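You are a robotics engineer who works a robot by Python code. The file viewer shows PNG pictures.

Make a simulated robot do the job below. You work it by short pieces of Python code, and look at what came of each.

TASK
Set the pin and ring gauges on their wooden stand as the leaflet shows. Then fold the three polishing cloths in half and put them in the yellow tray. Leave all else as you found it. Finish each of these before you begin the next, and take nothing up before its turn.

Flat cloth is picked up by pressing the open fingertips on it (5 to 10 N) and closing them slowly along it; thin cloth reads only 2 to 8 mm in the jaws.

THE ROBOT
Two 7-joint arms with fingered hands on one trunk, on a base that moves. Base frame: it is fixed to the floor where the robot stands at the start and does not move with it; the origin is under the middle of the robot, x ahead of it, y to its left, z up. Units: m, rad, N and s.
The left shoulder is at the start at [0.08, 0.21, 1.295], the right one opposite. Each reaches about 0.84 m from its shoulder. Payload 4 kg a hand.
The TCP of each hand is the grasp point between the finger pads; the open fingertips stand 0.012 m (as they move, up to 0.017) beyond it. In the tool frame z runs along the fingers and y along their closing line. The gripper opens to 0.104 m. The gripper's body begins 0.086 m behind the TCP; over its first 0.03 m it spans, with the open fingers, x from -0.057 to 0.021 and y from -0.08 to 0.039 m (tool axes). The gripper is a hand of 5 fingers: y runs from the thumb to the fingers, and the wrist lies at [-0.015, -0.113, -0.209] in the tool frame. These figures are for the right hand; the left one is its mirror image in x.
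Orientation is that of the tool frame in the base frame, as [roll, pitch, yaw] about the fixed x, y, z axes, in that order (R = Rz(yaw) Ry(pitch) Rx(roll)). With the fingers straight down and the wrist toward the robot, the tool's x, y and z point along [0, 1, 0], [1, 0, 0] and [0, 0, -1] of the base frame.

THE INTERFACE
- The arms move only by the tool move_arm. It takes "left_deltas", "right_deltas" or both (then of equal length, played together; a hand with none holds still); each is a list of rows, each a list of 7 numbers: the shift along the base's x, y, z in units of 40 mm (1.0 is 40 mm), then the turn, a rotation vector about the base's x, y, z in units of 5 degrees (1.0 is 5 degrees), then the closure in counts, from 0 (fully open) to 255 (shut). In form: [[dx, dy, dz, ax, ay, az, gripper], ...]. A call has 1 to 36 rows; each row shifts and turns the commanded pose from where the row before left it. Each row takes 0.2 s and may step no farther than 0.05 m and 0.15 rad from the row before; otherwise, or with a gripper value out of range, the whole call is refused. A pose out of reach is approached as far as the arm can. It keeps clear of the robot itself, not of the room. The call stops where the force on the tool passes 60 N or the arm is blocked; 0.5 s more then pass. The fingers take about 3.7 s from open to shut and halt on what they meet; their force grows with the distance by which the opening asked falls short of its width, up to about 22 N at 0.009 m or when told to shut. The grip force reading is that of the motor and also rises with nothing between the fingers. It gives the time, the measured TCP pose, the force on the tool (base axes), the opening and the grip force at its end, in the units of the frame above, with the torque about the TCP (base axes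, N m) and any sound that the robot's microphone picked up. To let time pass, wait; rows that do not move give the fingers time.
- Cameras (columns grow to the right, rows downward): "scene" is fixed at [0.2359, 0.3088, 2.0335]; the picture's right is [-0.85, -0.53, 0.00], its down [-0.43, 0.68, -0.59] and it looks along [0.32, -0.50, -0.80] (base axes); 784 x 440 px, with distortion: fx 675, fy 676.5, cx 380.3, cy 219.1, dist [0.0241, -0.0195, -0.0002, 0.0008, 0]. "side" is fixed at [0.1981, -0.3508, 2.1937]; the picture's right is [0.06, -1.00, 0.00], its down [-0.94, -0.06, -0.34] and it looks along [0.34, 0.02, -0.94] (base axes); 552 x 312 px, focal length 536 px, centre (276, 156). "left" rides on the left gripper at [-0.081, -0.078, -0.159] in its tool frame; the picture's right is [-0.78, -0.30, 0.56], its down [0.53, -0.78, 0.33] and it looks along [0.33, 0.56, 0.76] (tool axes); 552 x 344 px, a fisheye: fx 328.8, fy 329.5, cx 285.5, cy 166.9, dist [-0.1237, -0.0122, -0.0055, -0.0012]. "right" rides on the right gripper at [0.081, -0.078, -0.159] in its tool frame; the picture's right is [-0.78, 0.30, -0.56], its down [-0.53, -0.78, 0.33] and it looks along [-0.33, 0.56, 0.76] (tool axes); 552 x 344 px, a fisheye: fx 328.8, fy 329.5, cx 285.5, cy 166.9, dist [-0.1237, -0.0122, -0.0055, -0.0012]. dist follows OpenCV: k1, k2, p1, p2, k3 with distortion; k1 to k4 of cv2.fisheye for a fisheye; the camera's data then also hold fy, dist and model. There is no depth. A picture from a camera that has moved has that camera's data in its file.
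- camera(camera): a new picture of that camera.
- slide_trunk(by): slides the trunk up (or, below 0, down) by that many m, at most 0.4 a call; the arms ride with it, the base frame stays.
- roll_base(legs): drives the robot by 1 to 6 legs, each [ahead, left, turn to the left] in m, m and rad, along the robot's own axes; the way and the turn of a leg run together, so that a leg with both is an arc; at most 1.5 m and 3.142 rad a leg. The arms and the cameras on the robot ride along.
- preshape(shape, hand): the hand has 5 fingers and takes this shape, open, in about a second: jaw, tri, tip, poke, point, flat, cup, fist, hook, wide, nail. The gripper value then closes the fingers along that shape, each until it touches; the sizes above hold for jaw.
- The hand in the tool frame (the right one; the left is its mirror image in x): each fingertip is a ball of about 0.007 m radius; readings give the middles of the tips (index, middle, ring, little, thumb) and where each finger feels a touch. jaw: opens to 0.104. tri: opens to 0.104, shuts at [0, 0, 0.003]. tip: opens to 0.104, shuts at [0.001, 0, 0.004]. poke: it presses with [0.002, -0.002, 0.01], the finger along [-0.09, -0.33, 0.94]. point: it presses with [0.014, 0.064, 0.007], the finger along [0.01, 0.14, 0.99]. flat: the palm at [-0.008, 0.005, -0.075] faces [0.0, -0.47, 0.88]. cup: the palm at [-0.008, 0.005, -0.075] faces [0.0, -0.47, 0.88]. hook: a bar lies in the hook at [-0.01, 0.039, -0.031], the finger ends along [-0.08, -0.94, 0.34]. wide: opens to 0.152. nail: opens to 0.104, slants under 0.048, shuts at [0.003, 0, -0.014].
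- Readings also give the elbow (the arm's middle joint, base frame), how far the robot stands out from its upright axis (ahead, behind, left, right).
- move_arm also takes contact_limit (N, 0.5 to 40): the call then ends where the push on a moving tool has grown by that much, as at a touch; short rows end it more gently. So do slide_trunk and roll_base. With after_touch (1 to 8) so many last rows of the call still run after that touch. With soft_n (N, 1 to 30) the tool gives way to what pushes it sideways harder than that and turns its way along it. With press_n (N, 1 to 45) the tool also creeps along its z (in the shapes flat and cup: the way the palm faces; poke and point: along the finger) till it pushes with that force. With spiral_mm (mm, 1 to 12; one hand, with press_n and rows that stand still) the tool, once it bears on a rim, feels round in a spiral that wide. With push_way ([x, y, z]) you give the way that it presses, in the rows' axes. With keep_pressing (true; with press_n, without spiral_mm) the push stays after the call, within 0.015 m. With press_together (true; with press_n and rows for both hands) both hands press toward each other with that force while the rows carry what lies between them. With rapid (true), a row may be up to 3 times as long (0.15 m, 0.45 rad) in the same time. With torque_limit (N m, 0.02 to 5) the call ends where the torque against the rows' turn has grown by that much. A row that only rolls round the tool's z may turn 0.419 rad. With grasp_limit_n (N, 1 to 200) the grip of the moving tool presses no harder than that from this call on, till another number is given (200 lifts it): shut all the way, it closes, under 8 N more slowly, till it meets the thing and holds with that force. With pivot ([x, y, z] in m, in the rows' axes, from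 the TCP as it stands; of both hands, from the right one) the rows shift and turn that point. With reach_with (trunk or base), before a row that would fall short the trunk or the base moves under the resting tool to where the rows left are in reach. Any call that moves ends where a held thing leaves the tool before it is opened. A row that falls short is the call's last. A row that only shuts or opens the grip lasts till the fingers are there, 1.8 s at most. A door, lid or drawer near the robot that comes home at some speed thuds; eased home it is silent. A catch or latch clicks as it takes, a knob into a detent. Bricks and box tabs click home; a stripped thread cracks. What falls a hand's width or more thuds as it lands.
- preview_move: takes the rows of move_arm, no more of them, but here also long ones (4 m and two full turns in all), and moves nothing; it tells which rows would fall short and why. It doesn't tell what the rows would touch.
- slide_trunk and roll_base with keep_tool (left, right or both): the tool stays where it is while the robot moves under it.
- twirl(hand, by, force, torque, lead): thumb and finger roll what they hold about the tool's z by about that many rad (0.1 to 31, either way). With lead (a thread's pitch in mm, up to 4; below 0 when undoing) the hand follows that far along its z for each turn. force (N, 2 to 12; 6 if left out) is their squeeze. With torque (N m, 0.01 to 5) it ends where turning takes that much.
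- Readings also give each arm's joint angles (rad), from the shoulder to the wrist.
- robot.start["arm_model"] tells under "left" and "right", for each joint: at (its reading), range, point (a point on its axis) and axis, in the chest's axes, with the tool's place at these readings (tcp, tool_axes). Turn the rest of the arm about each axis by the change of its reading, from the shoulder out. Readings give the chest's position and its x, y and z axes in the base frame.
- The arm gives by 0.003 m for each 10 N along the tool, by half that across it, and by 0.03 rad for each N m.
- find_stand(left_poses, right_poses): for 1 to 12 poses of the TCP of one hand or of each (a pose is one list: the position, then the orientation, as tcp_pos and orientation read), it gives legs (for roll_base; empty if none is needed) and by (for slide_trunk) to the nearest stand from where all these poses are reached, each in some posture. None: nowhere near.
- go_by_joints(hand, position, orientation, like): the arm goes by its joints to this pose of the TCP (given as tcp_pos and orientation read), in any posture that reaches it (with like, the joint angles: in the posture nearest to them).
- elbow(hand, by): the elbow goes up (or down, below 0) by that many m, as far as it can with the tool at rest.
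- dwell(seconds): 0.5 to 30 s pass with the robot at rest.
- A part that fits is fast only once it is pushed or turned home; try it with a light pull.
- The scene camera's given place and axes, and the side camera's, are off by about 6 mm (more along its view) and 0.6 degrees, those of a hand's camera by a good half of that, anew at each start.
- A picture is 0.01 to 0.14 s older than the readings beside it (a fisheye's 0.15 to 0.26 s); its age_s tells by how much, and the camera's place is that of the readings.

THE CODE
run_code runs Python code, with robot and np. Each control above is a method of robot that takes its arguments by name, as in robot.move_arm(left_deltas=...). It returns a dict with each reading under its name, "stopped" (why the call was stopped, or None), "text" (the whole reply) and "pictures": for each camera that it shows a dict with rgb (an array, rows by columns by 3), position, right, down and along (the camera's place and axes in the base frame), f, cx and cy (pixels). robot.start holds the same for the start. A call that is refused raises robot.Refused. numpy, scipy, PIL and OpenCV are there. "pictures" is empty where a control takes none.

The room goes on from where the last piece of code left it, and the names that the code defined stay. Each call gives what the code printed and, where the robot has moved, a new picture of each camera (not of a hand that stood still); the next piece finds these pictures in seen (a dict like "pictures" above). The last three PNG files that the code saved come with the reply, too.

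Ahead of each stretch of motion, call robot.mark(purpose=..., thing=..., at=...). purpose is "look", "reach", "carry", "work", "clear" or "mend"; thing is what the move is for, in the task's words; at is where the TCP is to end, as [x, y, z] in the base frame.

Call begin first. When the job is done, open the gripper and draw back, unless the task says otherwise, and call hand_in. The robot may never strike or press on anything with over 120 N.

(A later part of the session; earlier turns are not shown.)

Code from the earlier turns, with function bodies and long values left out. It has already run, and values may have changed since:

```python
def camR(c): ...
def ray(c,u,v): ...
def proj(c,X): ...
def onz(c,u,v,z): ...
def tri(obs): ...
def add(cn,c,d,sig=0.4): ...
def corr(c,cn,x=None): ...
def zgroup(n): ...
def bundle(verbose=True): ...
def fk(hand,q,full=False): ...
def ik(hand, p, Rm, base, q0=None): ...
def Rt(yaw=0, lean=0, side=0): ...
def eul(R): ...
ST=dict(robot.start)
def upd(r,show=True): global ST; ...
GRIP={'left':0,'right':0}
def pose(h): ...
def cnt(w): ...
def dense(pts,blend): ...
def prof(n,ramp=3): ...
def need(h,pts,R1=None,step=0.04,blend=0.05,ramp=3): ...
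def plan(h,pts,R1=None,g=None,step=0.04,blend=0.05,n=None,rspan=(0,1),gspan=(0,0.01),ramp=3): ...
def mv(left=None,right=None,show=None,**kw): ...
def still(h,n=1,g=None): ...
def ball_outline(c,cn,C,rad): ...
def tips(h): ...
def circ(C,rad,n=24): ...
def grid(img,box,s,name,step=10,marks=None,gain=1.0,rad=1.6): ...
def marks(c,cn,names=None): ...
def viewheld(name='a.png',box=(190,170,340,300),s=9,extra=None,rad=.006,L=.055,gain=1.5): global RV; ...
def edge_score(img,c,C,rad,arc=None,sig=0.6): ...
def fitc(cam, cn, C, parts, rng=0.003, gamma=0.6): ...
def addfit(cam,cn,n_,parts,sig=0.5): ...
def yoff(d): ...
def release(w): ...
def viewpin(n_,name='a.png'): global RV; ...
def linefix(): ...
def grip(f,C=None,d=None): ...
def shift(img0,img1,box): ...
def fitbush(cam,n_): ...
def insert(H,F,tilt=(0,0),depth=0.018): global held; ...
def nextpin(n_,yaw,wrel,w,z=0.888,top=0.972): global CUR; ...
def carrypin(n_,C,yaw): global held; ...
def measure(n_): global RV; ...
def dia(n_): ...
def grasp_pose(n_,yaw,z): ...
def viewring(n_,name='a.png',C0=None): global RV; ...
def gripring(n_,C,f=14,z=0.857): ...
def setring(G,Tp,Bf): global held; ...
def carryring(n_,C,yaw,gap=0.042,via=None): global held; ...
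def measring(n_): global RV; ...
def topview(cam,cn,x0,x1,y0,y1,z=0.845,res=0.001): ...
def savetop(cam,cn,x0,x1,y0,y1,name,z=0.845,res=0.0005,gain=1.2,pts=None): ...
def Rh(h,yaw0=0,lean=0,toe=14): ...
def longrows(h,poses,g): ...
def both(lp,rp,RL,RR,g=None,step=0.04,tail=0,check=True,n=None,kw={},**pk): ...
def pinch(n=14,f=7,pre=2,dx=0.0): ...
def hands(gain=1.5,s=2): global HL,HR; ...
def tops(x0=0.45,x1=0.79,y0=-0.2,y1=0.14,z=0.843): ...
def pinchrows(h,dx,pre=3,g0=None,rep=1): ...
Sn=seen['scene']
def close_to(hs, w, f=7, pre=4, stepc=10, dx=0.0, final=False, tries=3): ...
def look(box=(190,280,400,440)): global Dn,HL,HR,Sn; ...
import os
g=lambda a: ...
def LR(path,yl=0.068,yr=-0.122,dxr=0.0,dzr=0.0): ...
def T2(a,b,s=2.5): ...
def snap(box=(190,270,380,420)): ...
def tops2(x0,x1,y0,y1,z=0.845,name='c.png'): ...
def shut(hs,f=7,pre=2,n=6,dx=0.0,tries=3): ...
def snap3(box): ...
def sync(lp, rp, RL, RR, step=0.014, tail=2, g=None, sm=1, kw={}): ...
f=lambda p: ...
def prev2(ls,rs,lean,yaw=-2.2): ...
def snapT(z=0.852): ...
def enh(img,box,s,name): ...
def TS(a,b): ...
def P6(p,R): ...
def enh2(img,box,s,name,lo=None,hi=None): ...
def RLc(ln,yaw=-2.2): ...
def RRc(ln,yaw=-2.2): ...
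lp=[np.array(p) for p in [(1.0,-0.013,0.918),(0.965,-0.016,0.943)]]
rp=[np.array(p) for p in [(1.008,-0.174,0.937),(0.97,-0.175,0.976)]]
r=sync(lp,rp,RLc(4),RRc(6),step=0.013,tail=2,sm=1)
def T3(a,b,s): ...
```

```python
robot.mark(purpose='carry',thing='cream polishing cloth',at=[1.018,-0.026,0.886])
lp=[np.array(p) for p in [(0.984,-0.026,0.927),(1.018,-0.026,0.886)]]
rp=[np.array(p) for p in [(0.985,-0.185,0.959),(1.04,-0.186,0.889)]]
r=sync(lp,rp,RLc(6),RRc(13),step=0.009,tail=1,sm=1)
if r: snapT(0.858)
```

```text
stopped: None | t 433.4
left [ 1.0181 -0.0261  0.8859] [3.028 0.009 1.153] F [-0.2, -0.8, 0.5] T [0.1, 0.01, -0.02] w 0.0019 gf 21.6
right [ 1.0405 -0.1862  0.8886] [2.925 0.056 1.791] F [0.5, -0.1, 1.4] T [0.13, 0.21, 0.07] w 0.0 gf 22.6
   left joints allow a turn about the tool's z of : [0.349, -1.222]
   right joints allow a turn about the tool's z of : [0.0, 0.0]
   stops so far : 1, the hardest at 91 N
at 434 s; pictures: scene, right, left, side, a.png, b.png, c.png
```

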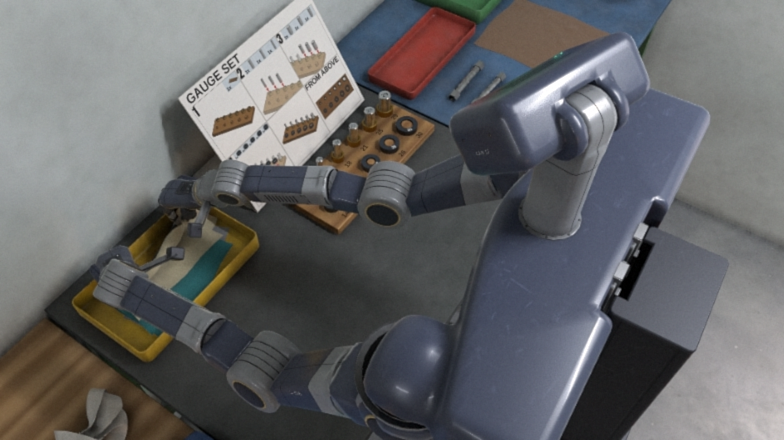

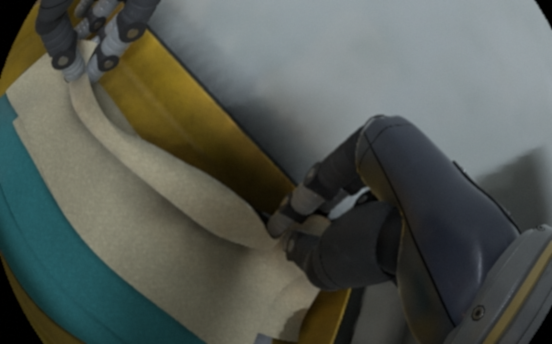

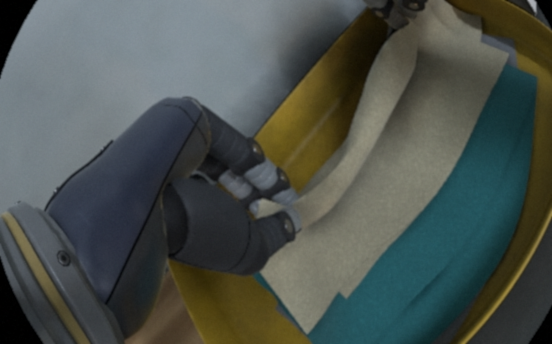

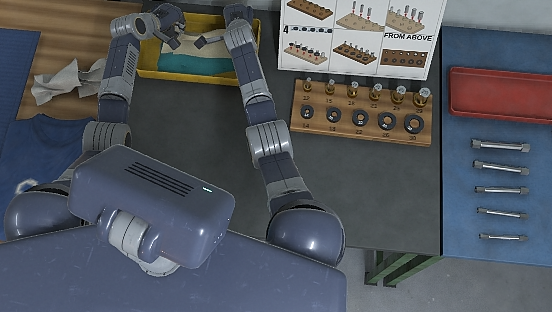

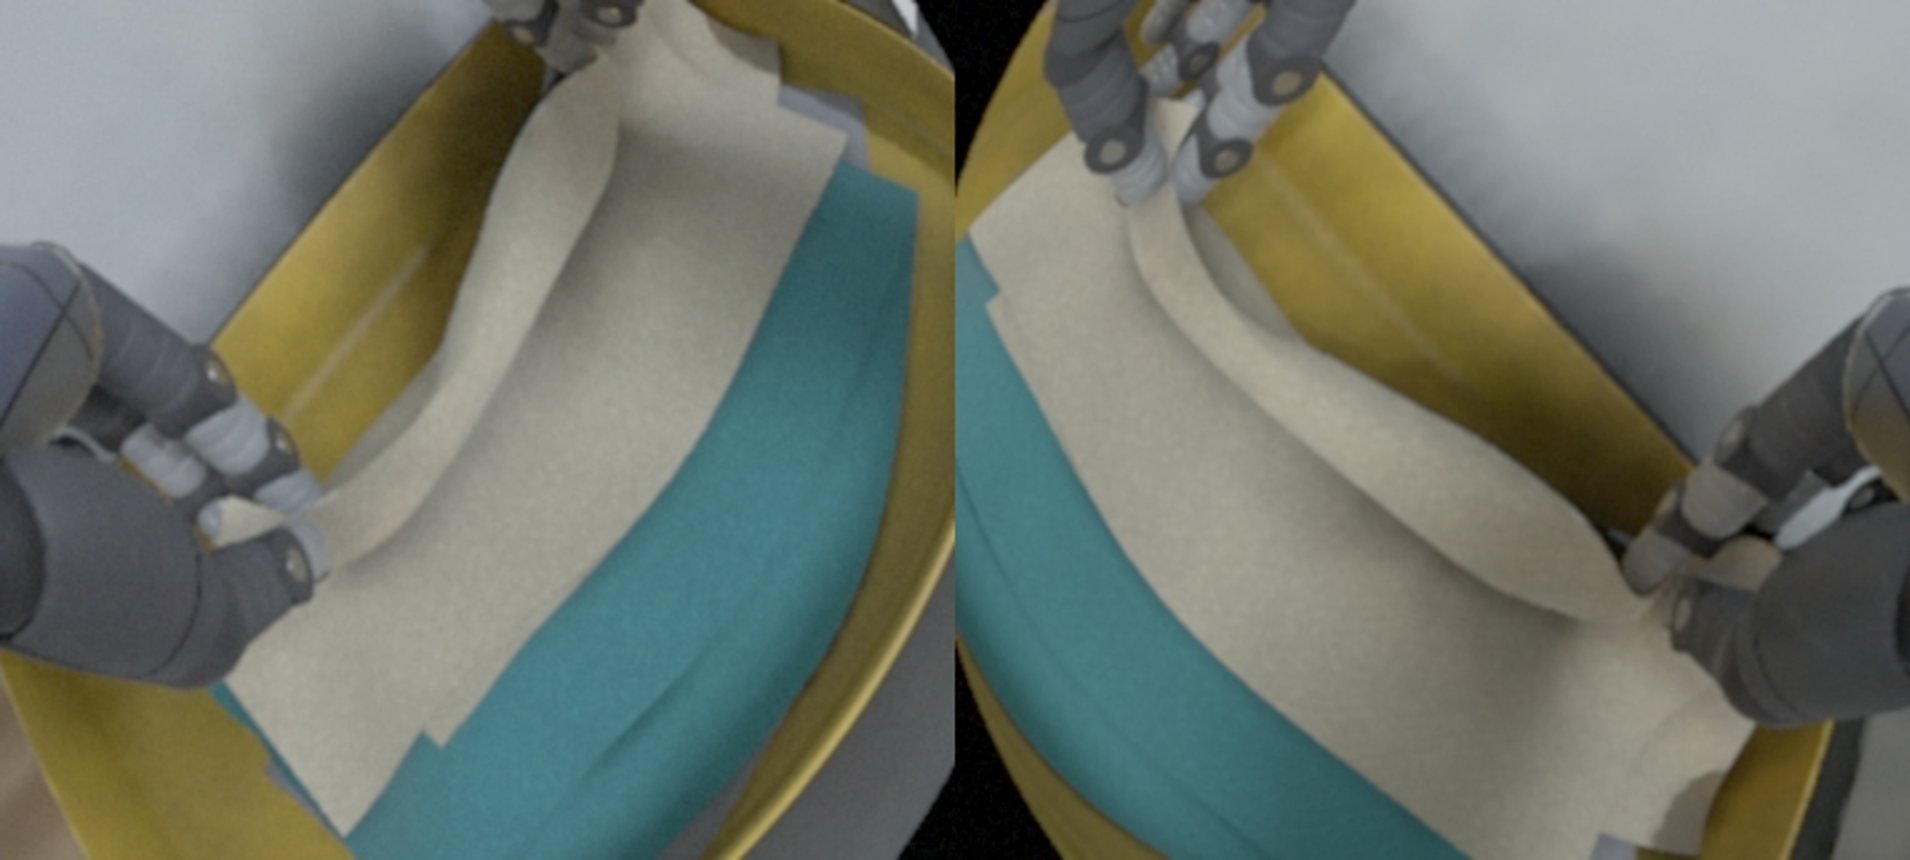

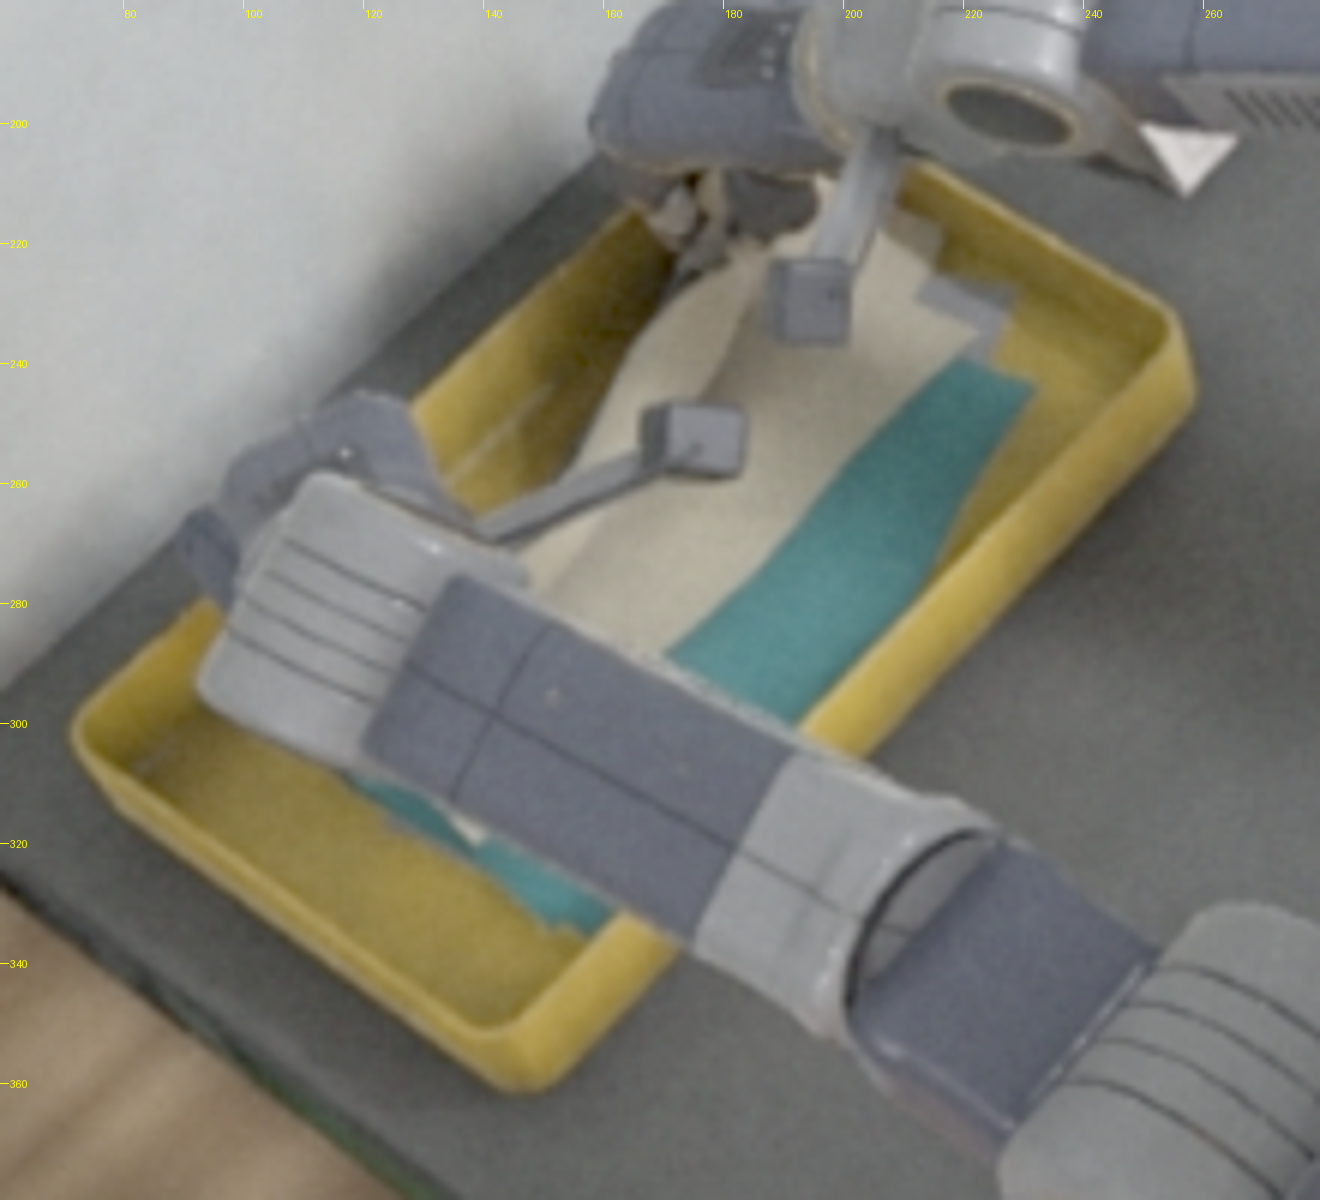

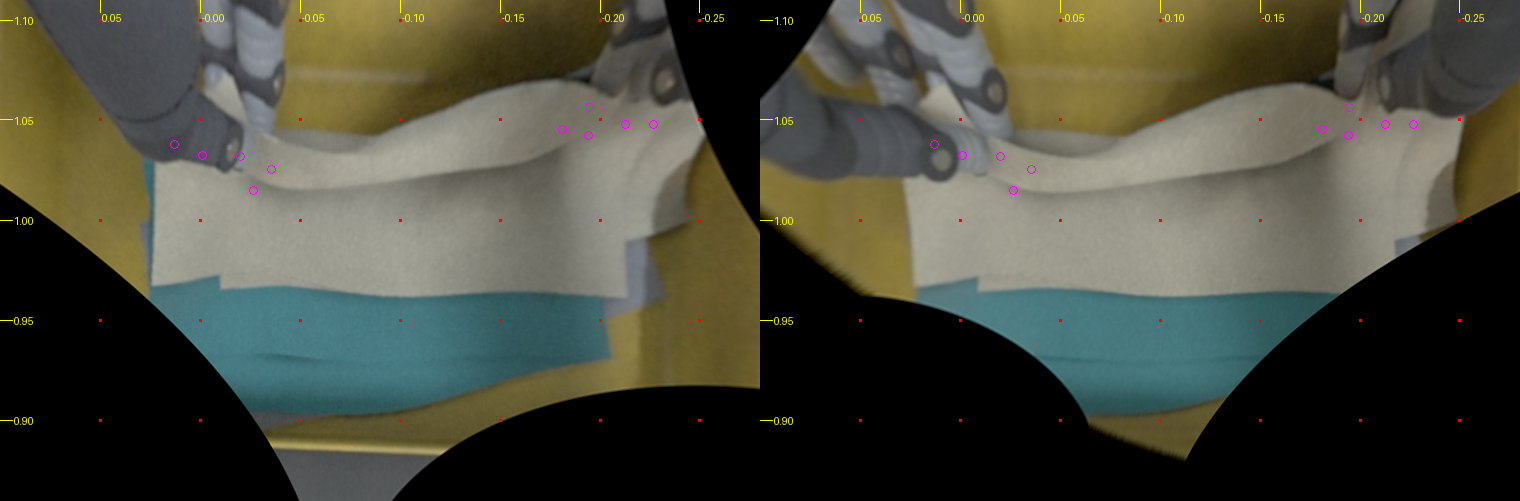

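```python
robot.mark(purpose='mend',thing='cream polishing cloth',at=[0.77,0.0,0.866])
lp=[np.array(p) for p in [(0.988,-0.022,0.95),(0.935,-0.014,1.022),(0.78,-0.002,1.022),(0.695,0.0,0.985),(0.70,0.0,0.955),(0.738,0.0,0.908),(0.77,0.0,0.866)]]
rp=[np.array(p) for p in [(0.995,-0.182,0.972),(0.935,-0.175,1.035),(0.78,-0.162,1.04),(0.695,-0.160,1.012),(0.702,-0.160,0.985),(0.742,-0.160,0.938),(0.80,-0.160,0.866)]]
r=sync(lp,rp,RLc(2,0),RRc(4,0),step=0.02,tail=1,sm=1)
if r:
    snap((100,200,380,420)); tops2(0.63,0.88,-0.28,0.10,z=0.846)
```

```text
stopped: None | t 441.7
left [0.7704 0.0004 0.866 ] [3.08  0.038 1.183] F [-0.6, -1.1, 0.7] T [0.07, 0.02, 0.18] w 0.0019 gf 22.4
right [ 0.7995 -0.1602  0.8656] [3.072 0.023 1.829] F [-0.8, 0.8, 1.4] T [-0.07, -0.06, 0.01] w 0.0 gf 22.1
   left joints allow a turn about the tool's z of : [2.967, -3.665]
   right joints allow a turn about the tool's z of : [2.094, -2.269]
   stops so far : 1, the hardest at 91 N
at 442 s; pictures: scene, right, left, side, a.png, b.png, c.png
```

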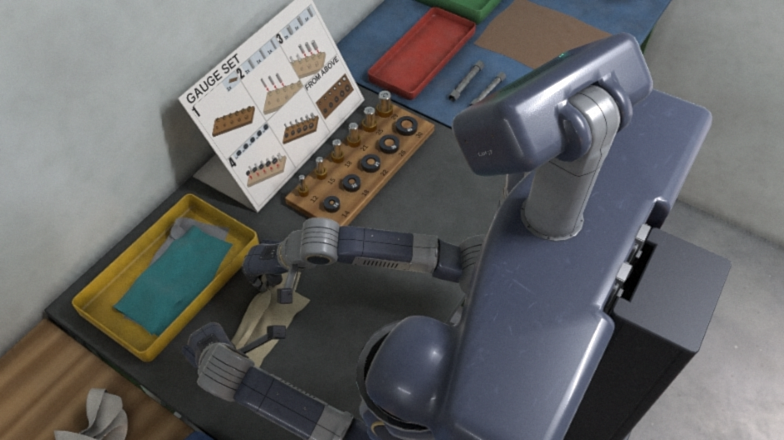

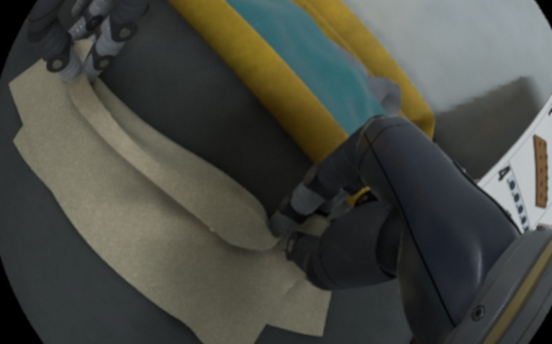

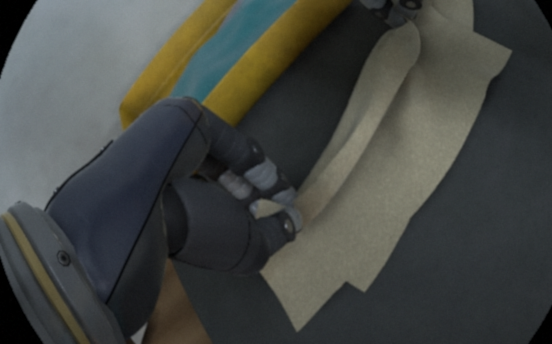

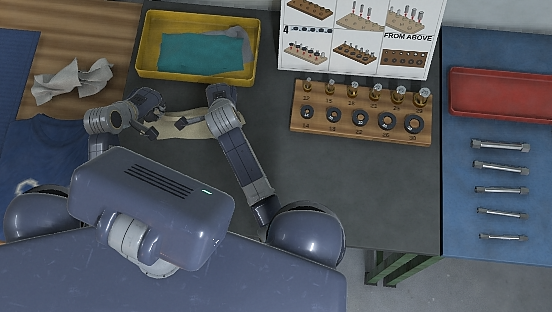

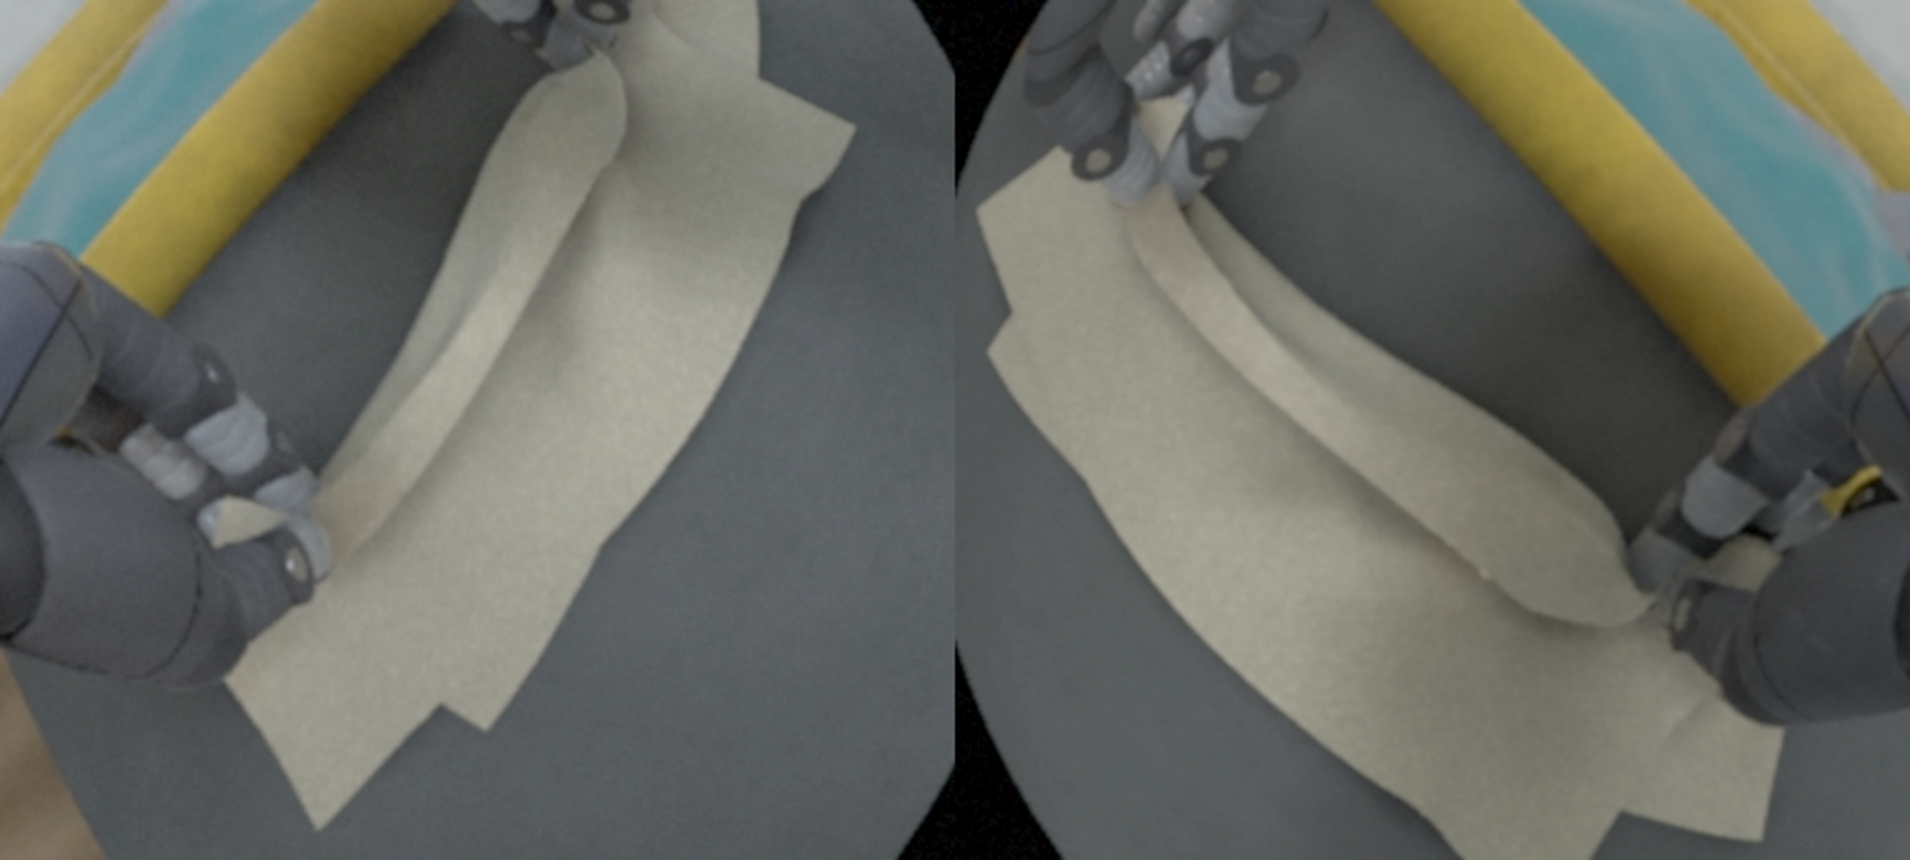

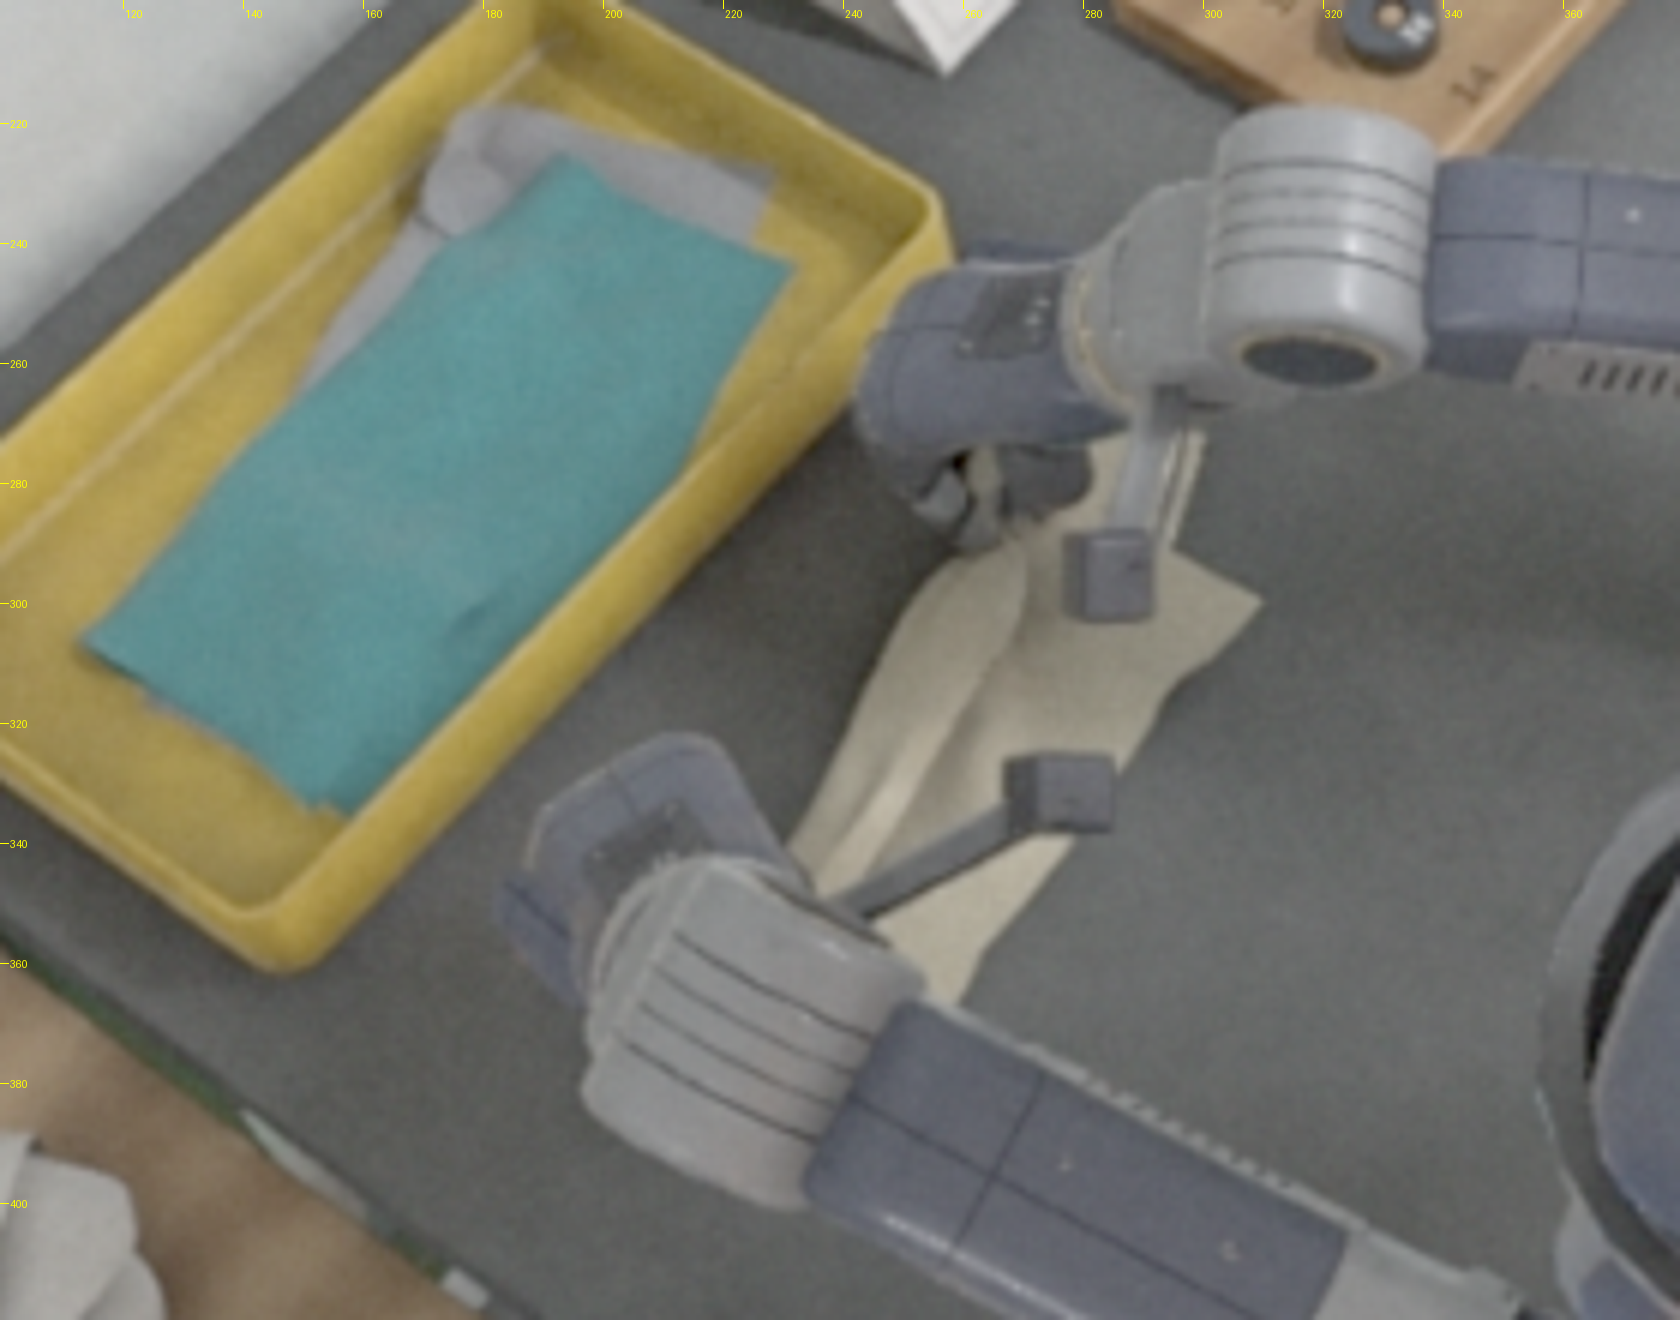

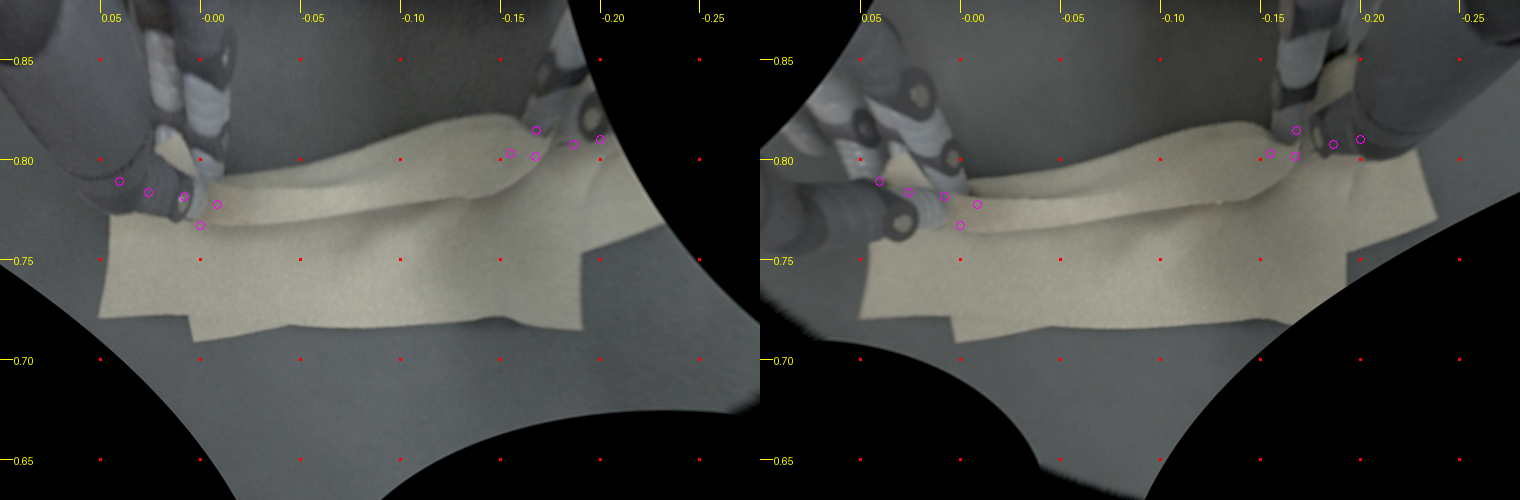

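```python
robot.mark(purpose='mend',thing='cream polishing cloth',at=[0.748,0.021,0.853])
G=cnt(0.032)
op=[[0.07,0,0.0,0,0,0,G]]*6+[[0.14,0,0.12,0,0,0,G],[0.14,0,0.22,0,0,0,G]]
RL,RR=Rh('left',0,0),Rh('right',0,0)
def chain(h,pre,pts,R1,g,n,**k):
    # rows 'pre', then a planned path from where they end
    p,R=pose(h); save=list(ST[h+'_tcp_pos']); ST[h+'_tcp_pos']=list(p+np.array(pre)[:,:3].sum(0)*0.04); g0=GRIP[h]; GRIP[h]=pre[-1][6]
    rows=plan(h,pts,R1,g=g,n=n,**k); ST[h+'_tcp_pos']=save; GRIP[h]=g0
    return pre+rows
ll=chain('left',op,[np.array([0.795,0.008,0.915]),np.array([0.748,0.021,0.905])],RL,G,7,blend=0.02,ramp=2)
rr=chain('right',op,[np.array([0.82,-0.162,0.915]),np.array([0.746,-0.163,0.905])],RR,G,7,blend=0.02,ramp=2)
t=robot.preview_move(left_deltas=ll,right_deltas=rr)['text']; print(t[:200])
if t.startswith('every row'):
    mv(ll,rr); snap((100,200,380,420)); tops2(0.63,0.88,-0.28,0.10,z=0.846)
```

```text
every row is in reach
left fingertips at the last pose, as now bent (base frame): [[0.756, 0.014, 0.9], [0.758, 0.03, 0.901], [0.756, 0.047, 0.905], [0.762, 0.062, 0.918], [0.745, 0.019, 0.905]]
right
stopped: None | t 445.3
left [0.7474 0.021  0.9048] [-3.136  0.     1.325] F [1.8, -1.2, 0.7] T [0.26, 0.39, 0.13] w 0.0316 gf 0.2
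right [ 0.7459 -0.1631  0.9046] [-3.142 -0.005  1.819] F [0.3, 0.6, 0.7] T [0.11, 0.13, -0.19] w 0.0332 gf 0.0
   left joints allow a turn about the tool's z of : [3.316, -1.745]
   right joints allow a turn about the tool's z of : [2.793, -3.491]
   stops so far : 1, the hardest at 91 N
at 445 s; pictures: scene, right, left, side, a.png, b.png, c.png
```

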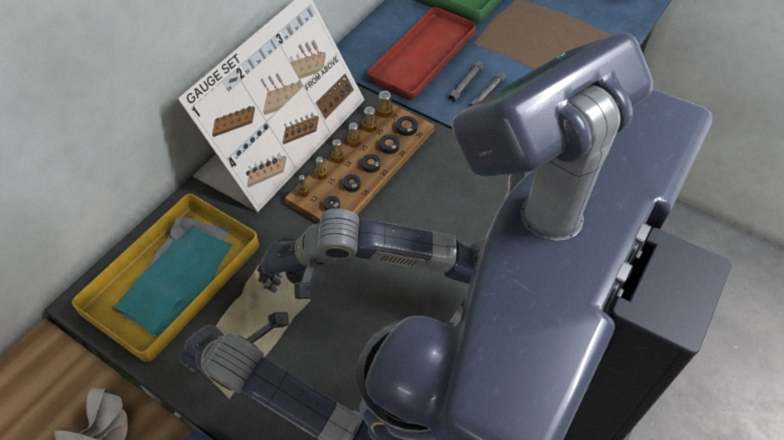

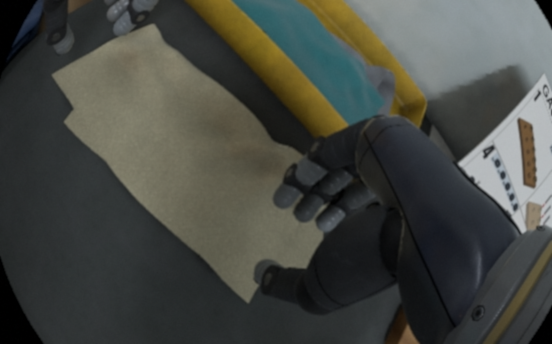

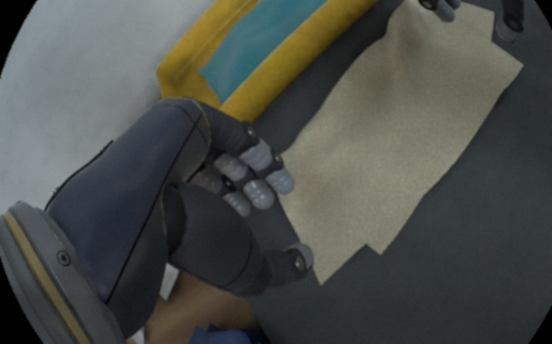

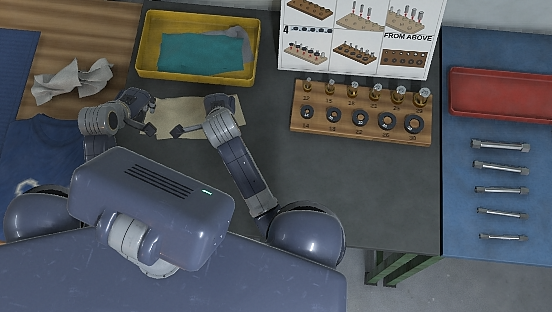

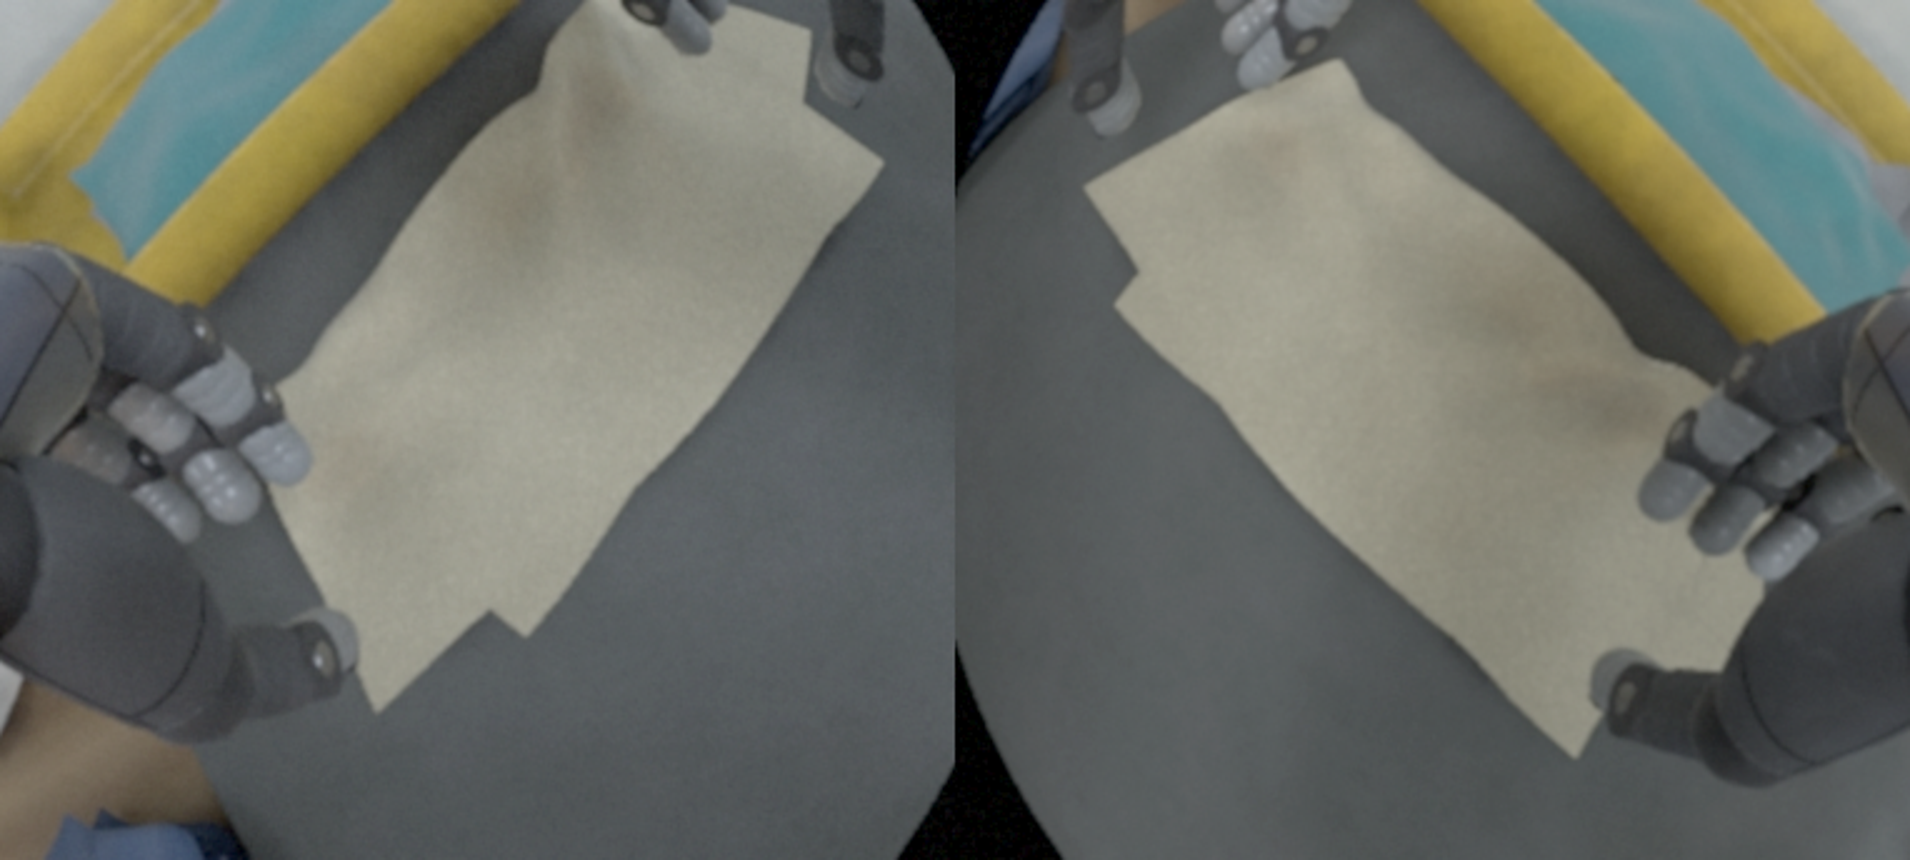

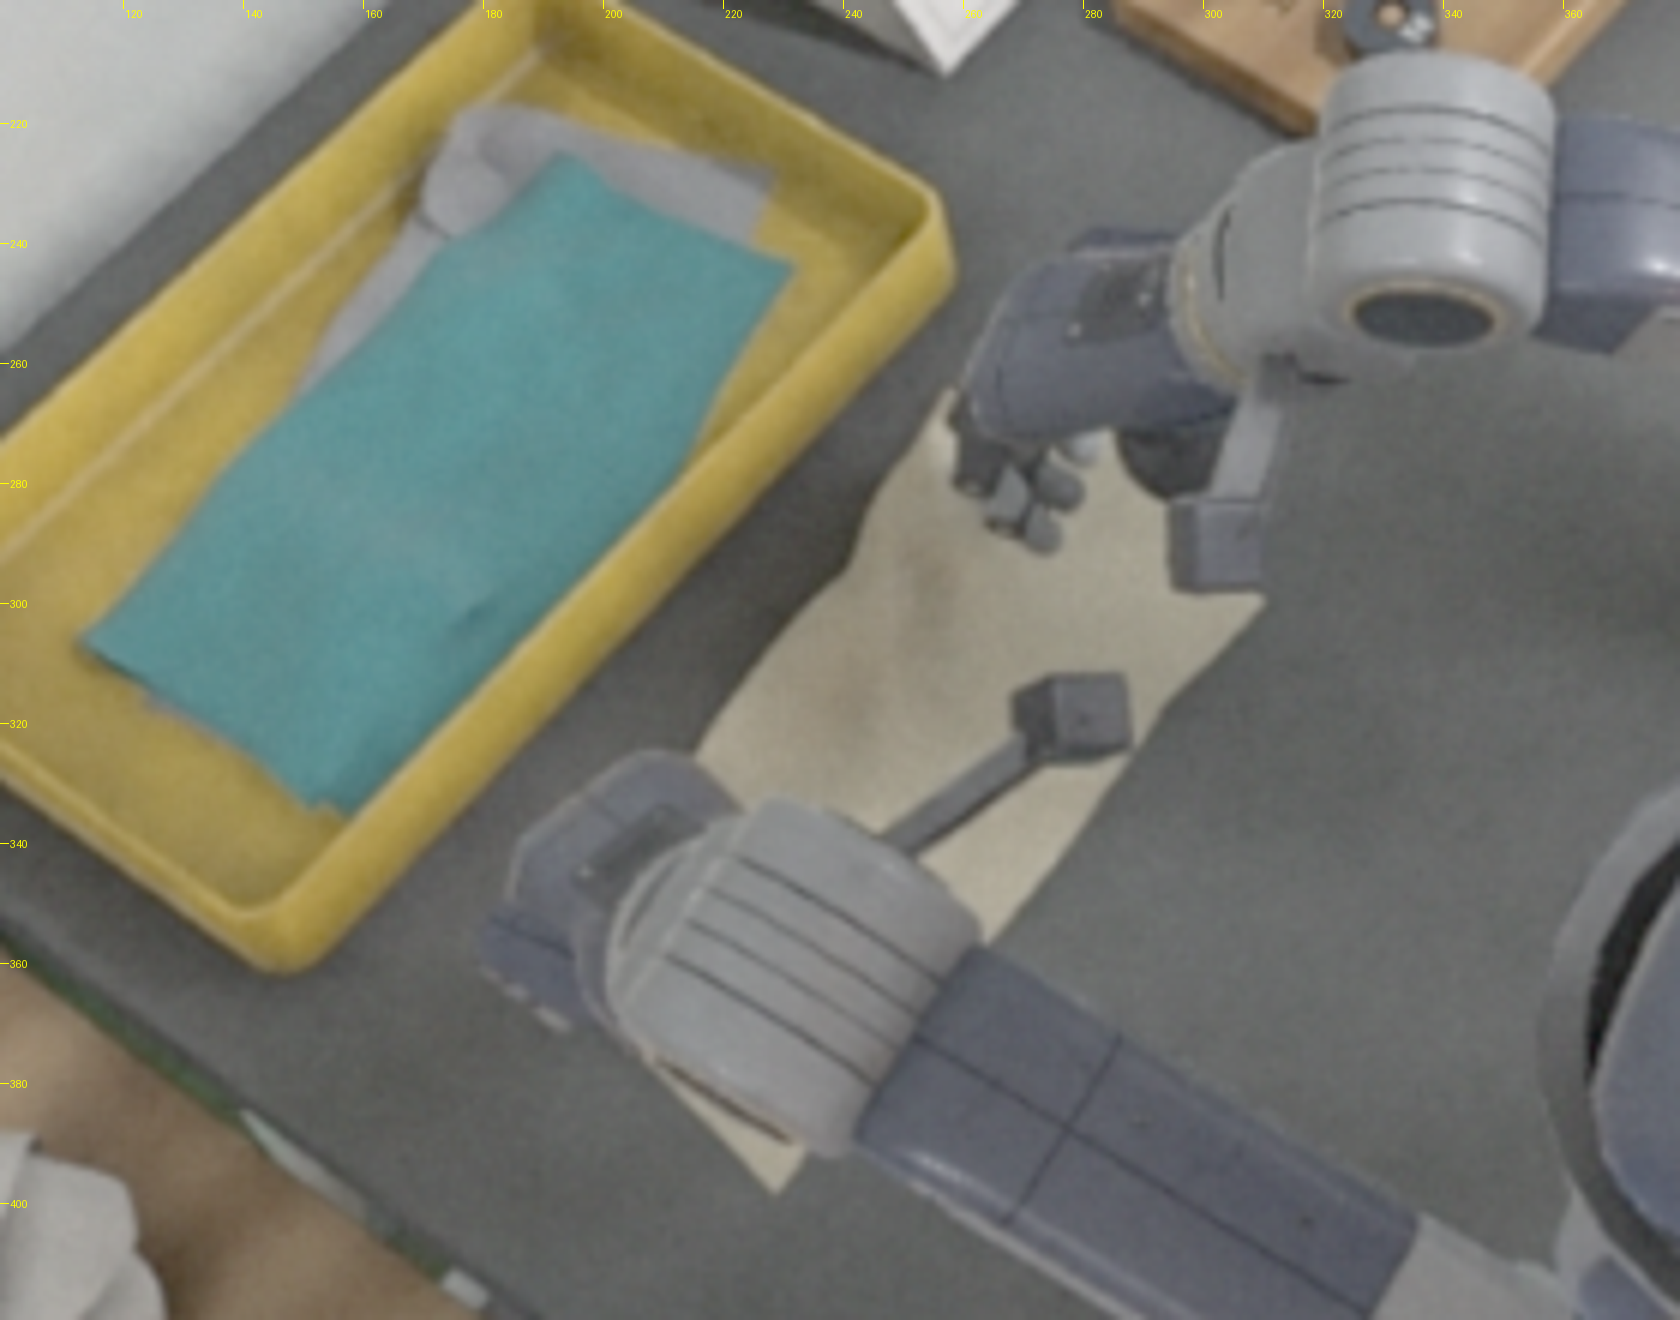

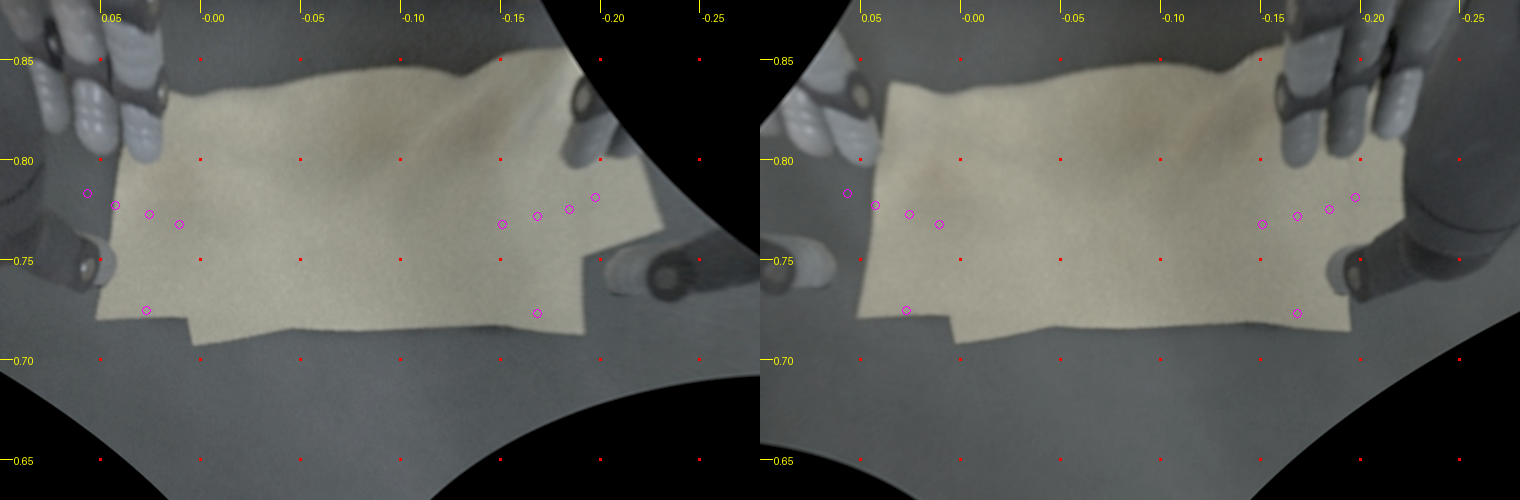

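```python
L=np.array([0.757,0.023,0.8545]); Rr=np.array([0.750,-0.163,0.8545])
robot.mark(purpose='mend',thing='cream polishing cloth',at=list(L))
RL,RR=Rh('left',0,2),Rh('right',0,2)
r=both([L+[0,0,0.02],L],[Rr+[0,0,0.02],Rr],RL,RR,g=cnt(0.042),step=0.015,blend=0.015,rspan=(0,0.6))
if r:
    mv(still('left',4),still('right',4),press_n=7)
    print(np.round(tips('left'),4)); print(np.round(tips('right'),4))
    snap((190,270,380,420)); tops2(0.63,0.88,-0.28,0.10,z=0.846); os.remove('b.png')
```

```text
stopped: None | t 446.8
left [0.7577 0.023  0.8542] [ 3.108 -0.009  1.33 ] F [0.3, -1.5, 0.8] T [0.18, 0.23, 0.33] w 0.0401 gf 0.0
right [ 0.7499 -0.1628  0.8549] [3.11  0.005 1.818] F [-0.3, 0.9, 1.4] T [-0.09, 0.06, -0.11] w 0.0414 gf 0.0
   left joints allow a turn about the tool's z of : [3.316, -3.491]
   right joints allow a turn about the tool's z of : [2.618, -3.316]
   stops so far : 1, the hardest at 91 N
stopped: None | t 448.1
left [0.7578 0.023  0.8526] [ 3.11  -0.011  1.33 ] F [0.3, -1.4, 6.0] T [0.38, 0.36, 0.26] w 0.0422 gf 0.0
right [ 0.7502 -0.163   0.8533] [3.112 0.009 1.813] F [-1.1, 0.7, 6.9] T [-0.09, 0.19, -0.09] w 0.0434 gf 0.1
   left_mean force : [0.37, -1.71, 5.35]
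   left_touch : [None, None, None, None, [-0.004, -0.0325, 0.0119]]
   right_mean force : [-0.58, 0.78, 5.33]
   left joints allow a turn about the tool's z of : [3.142, -3.491]
   right joints allow a turn about the tool's z of : [2.618, -3.316]
   stops so far : 1, the hardest at 91 N
[[0.7839 0.0106 0.85  ]
 [0.7881 0.0272 0.8496]
 [0.7912 0.0435 0.8539]
 [0.7962 0.0579 0.8659]
 [0.73   0.0301 0.8484]]
[[ 0.7764 -0.1498  0.8508]
 [ 0.7799 -0.167   0.8497]
 [ 0.7841 -0.1834  0.8532]
 [ 0.7891 -0.1976  0.8663]
 [ 0.7222 -0.1701  0.8491]]
at 448 s; pictures: scene, right, left, side, a.png, c.png
```

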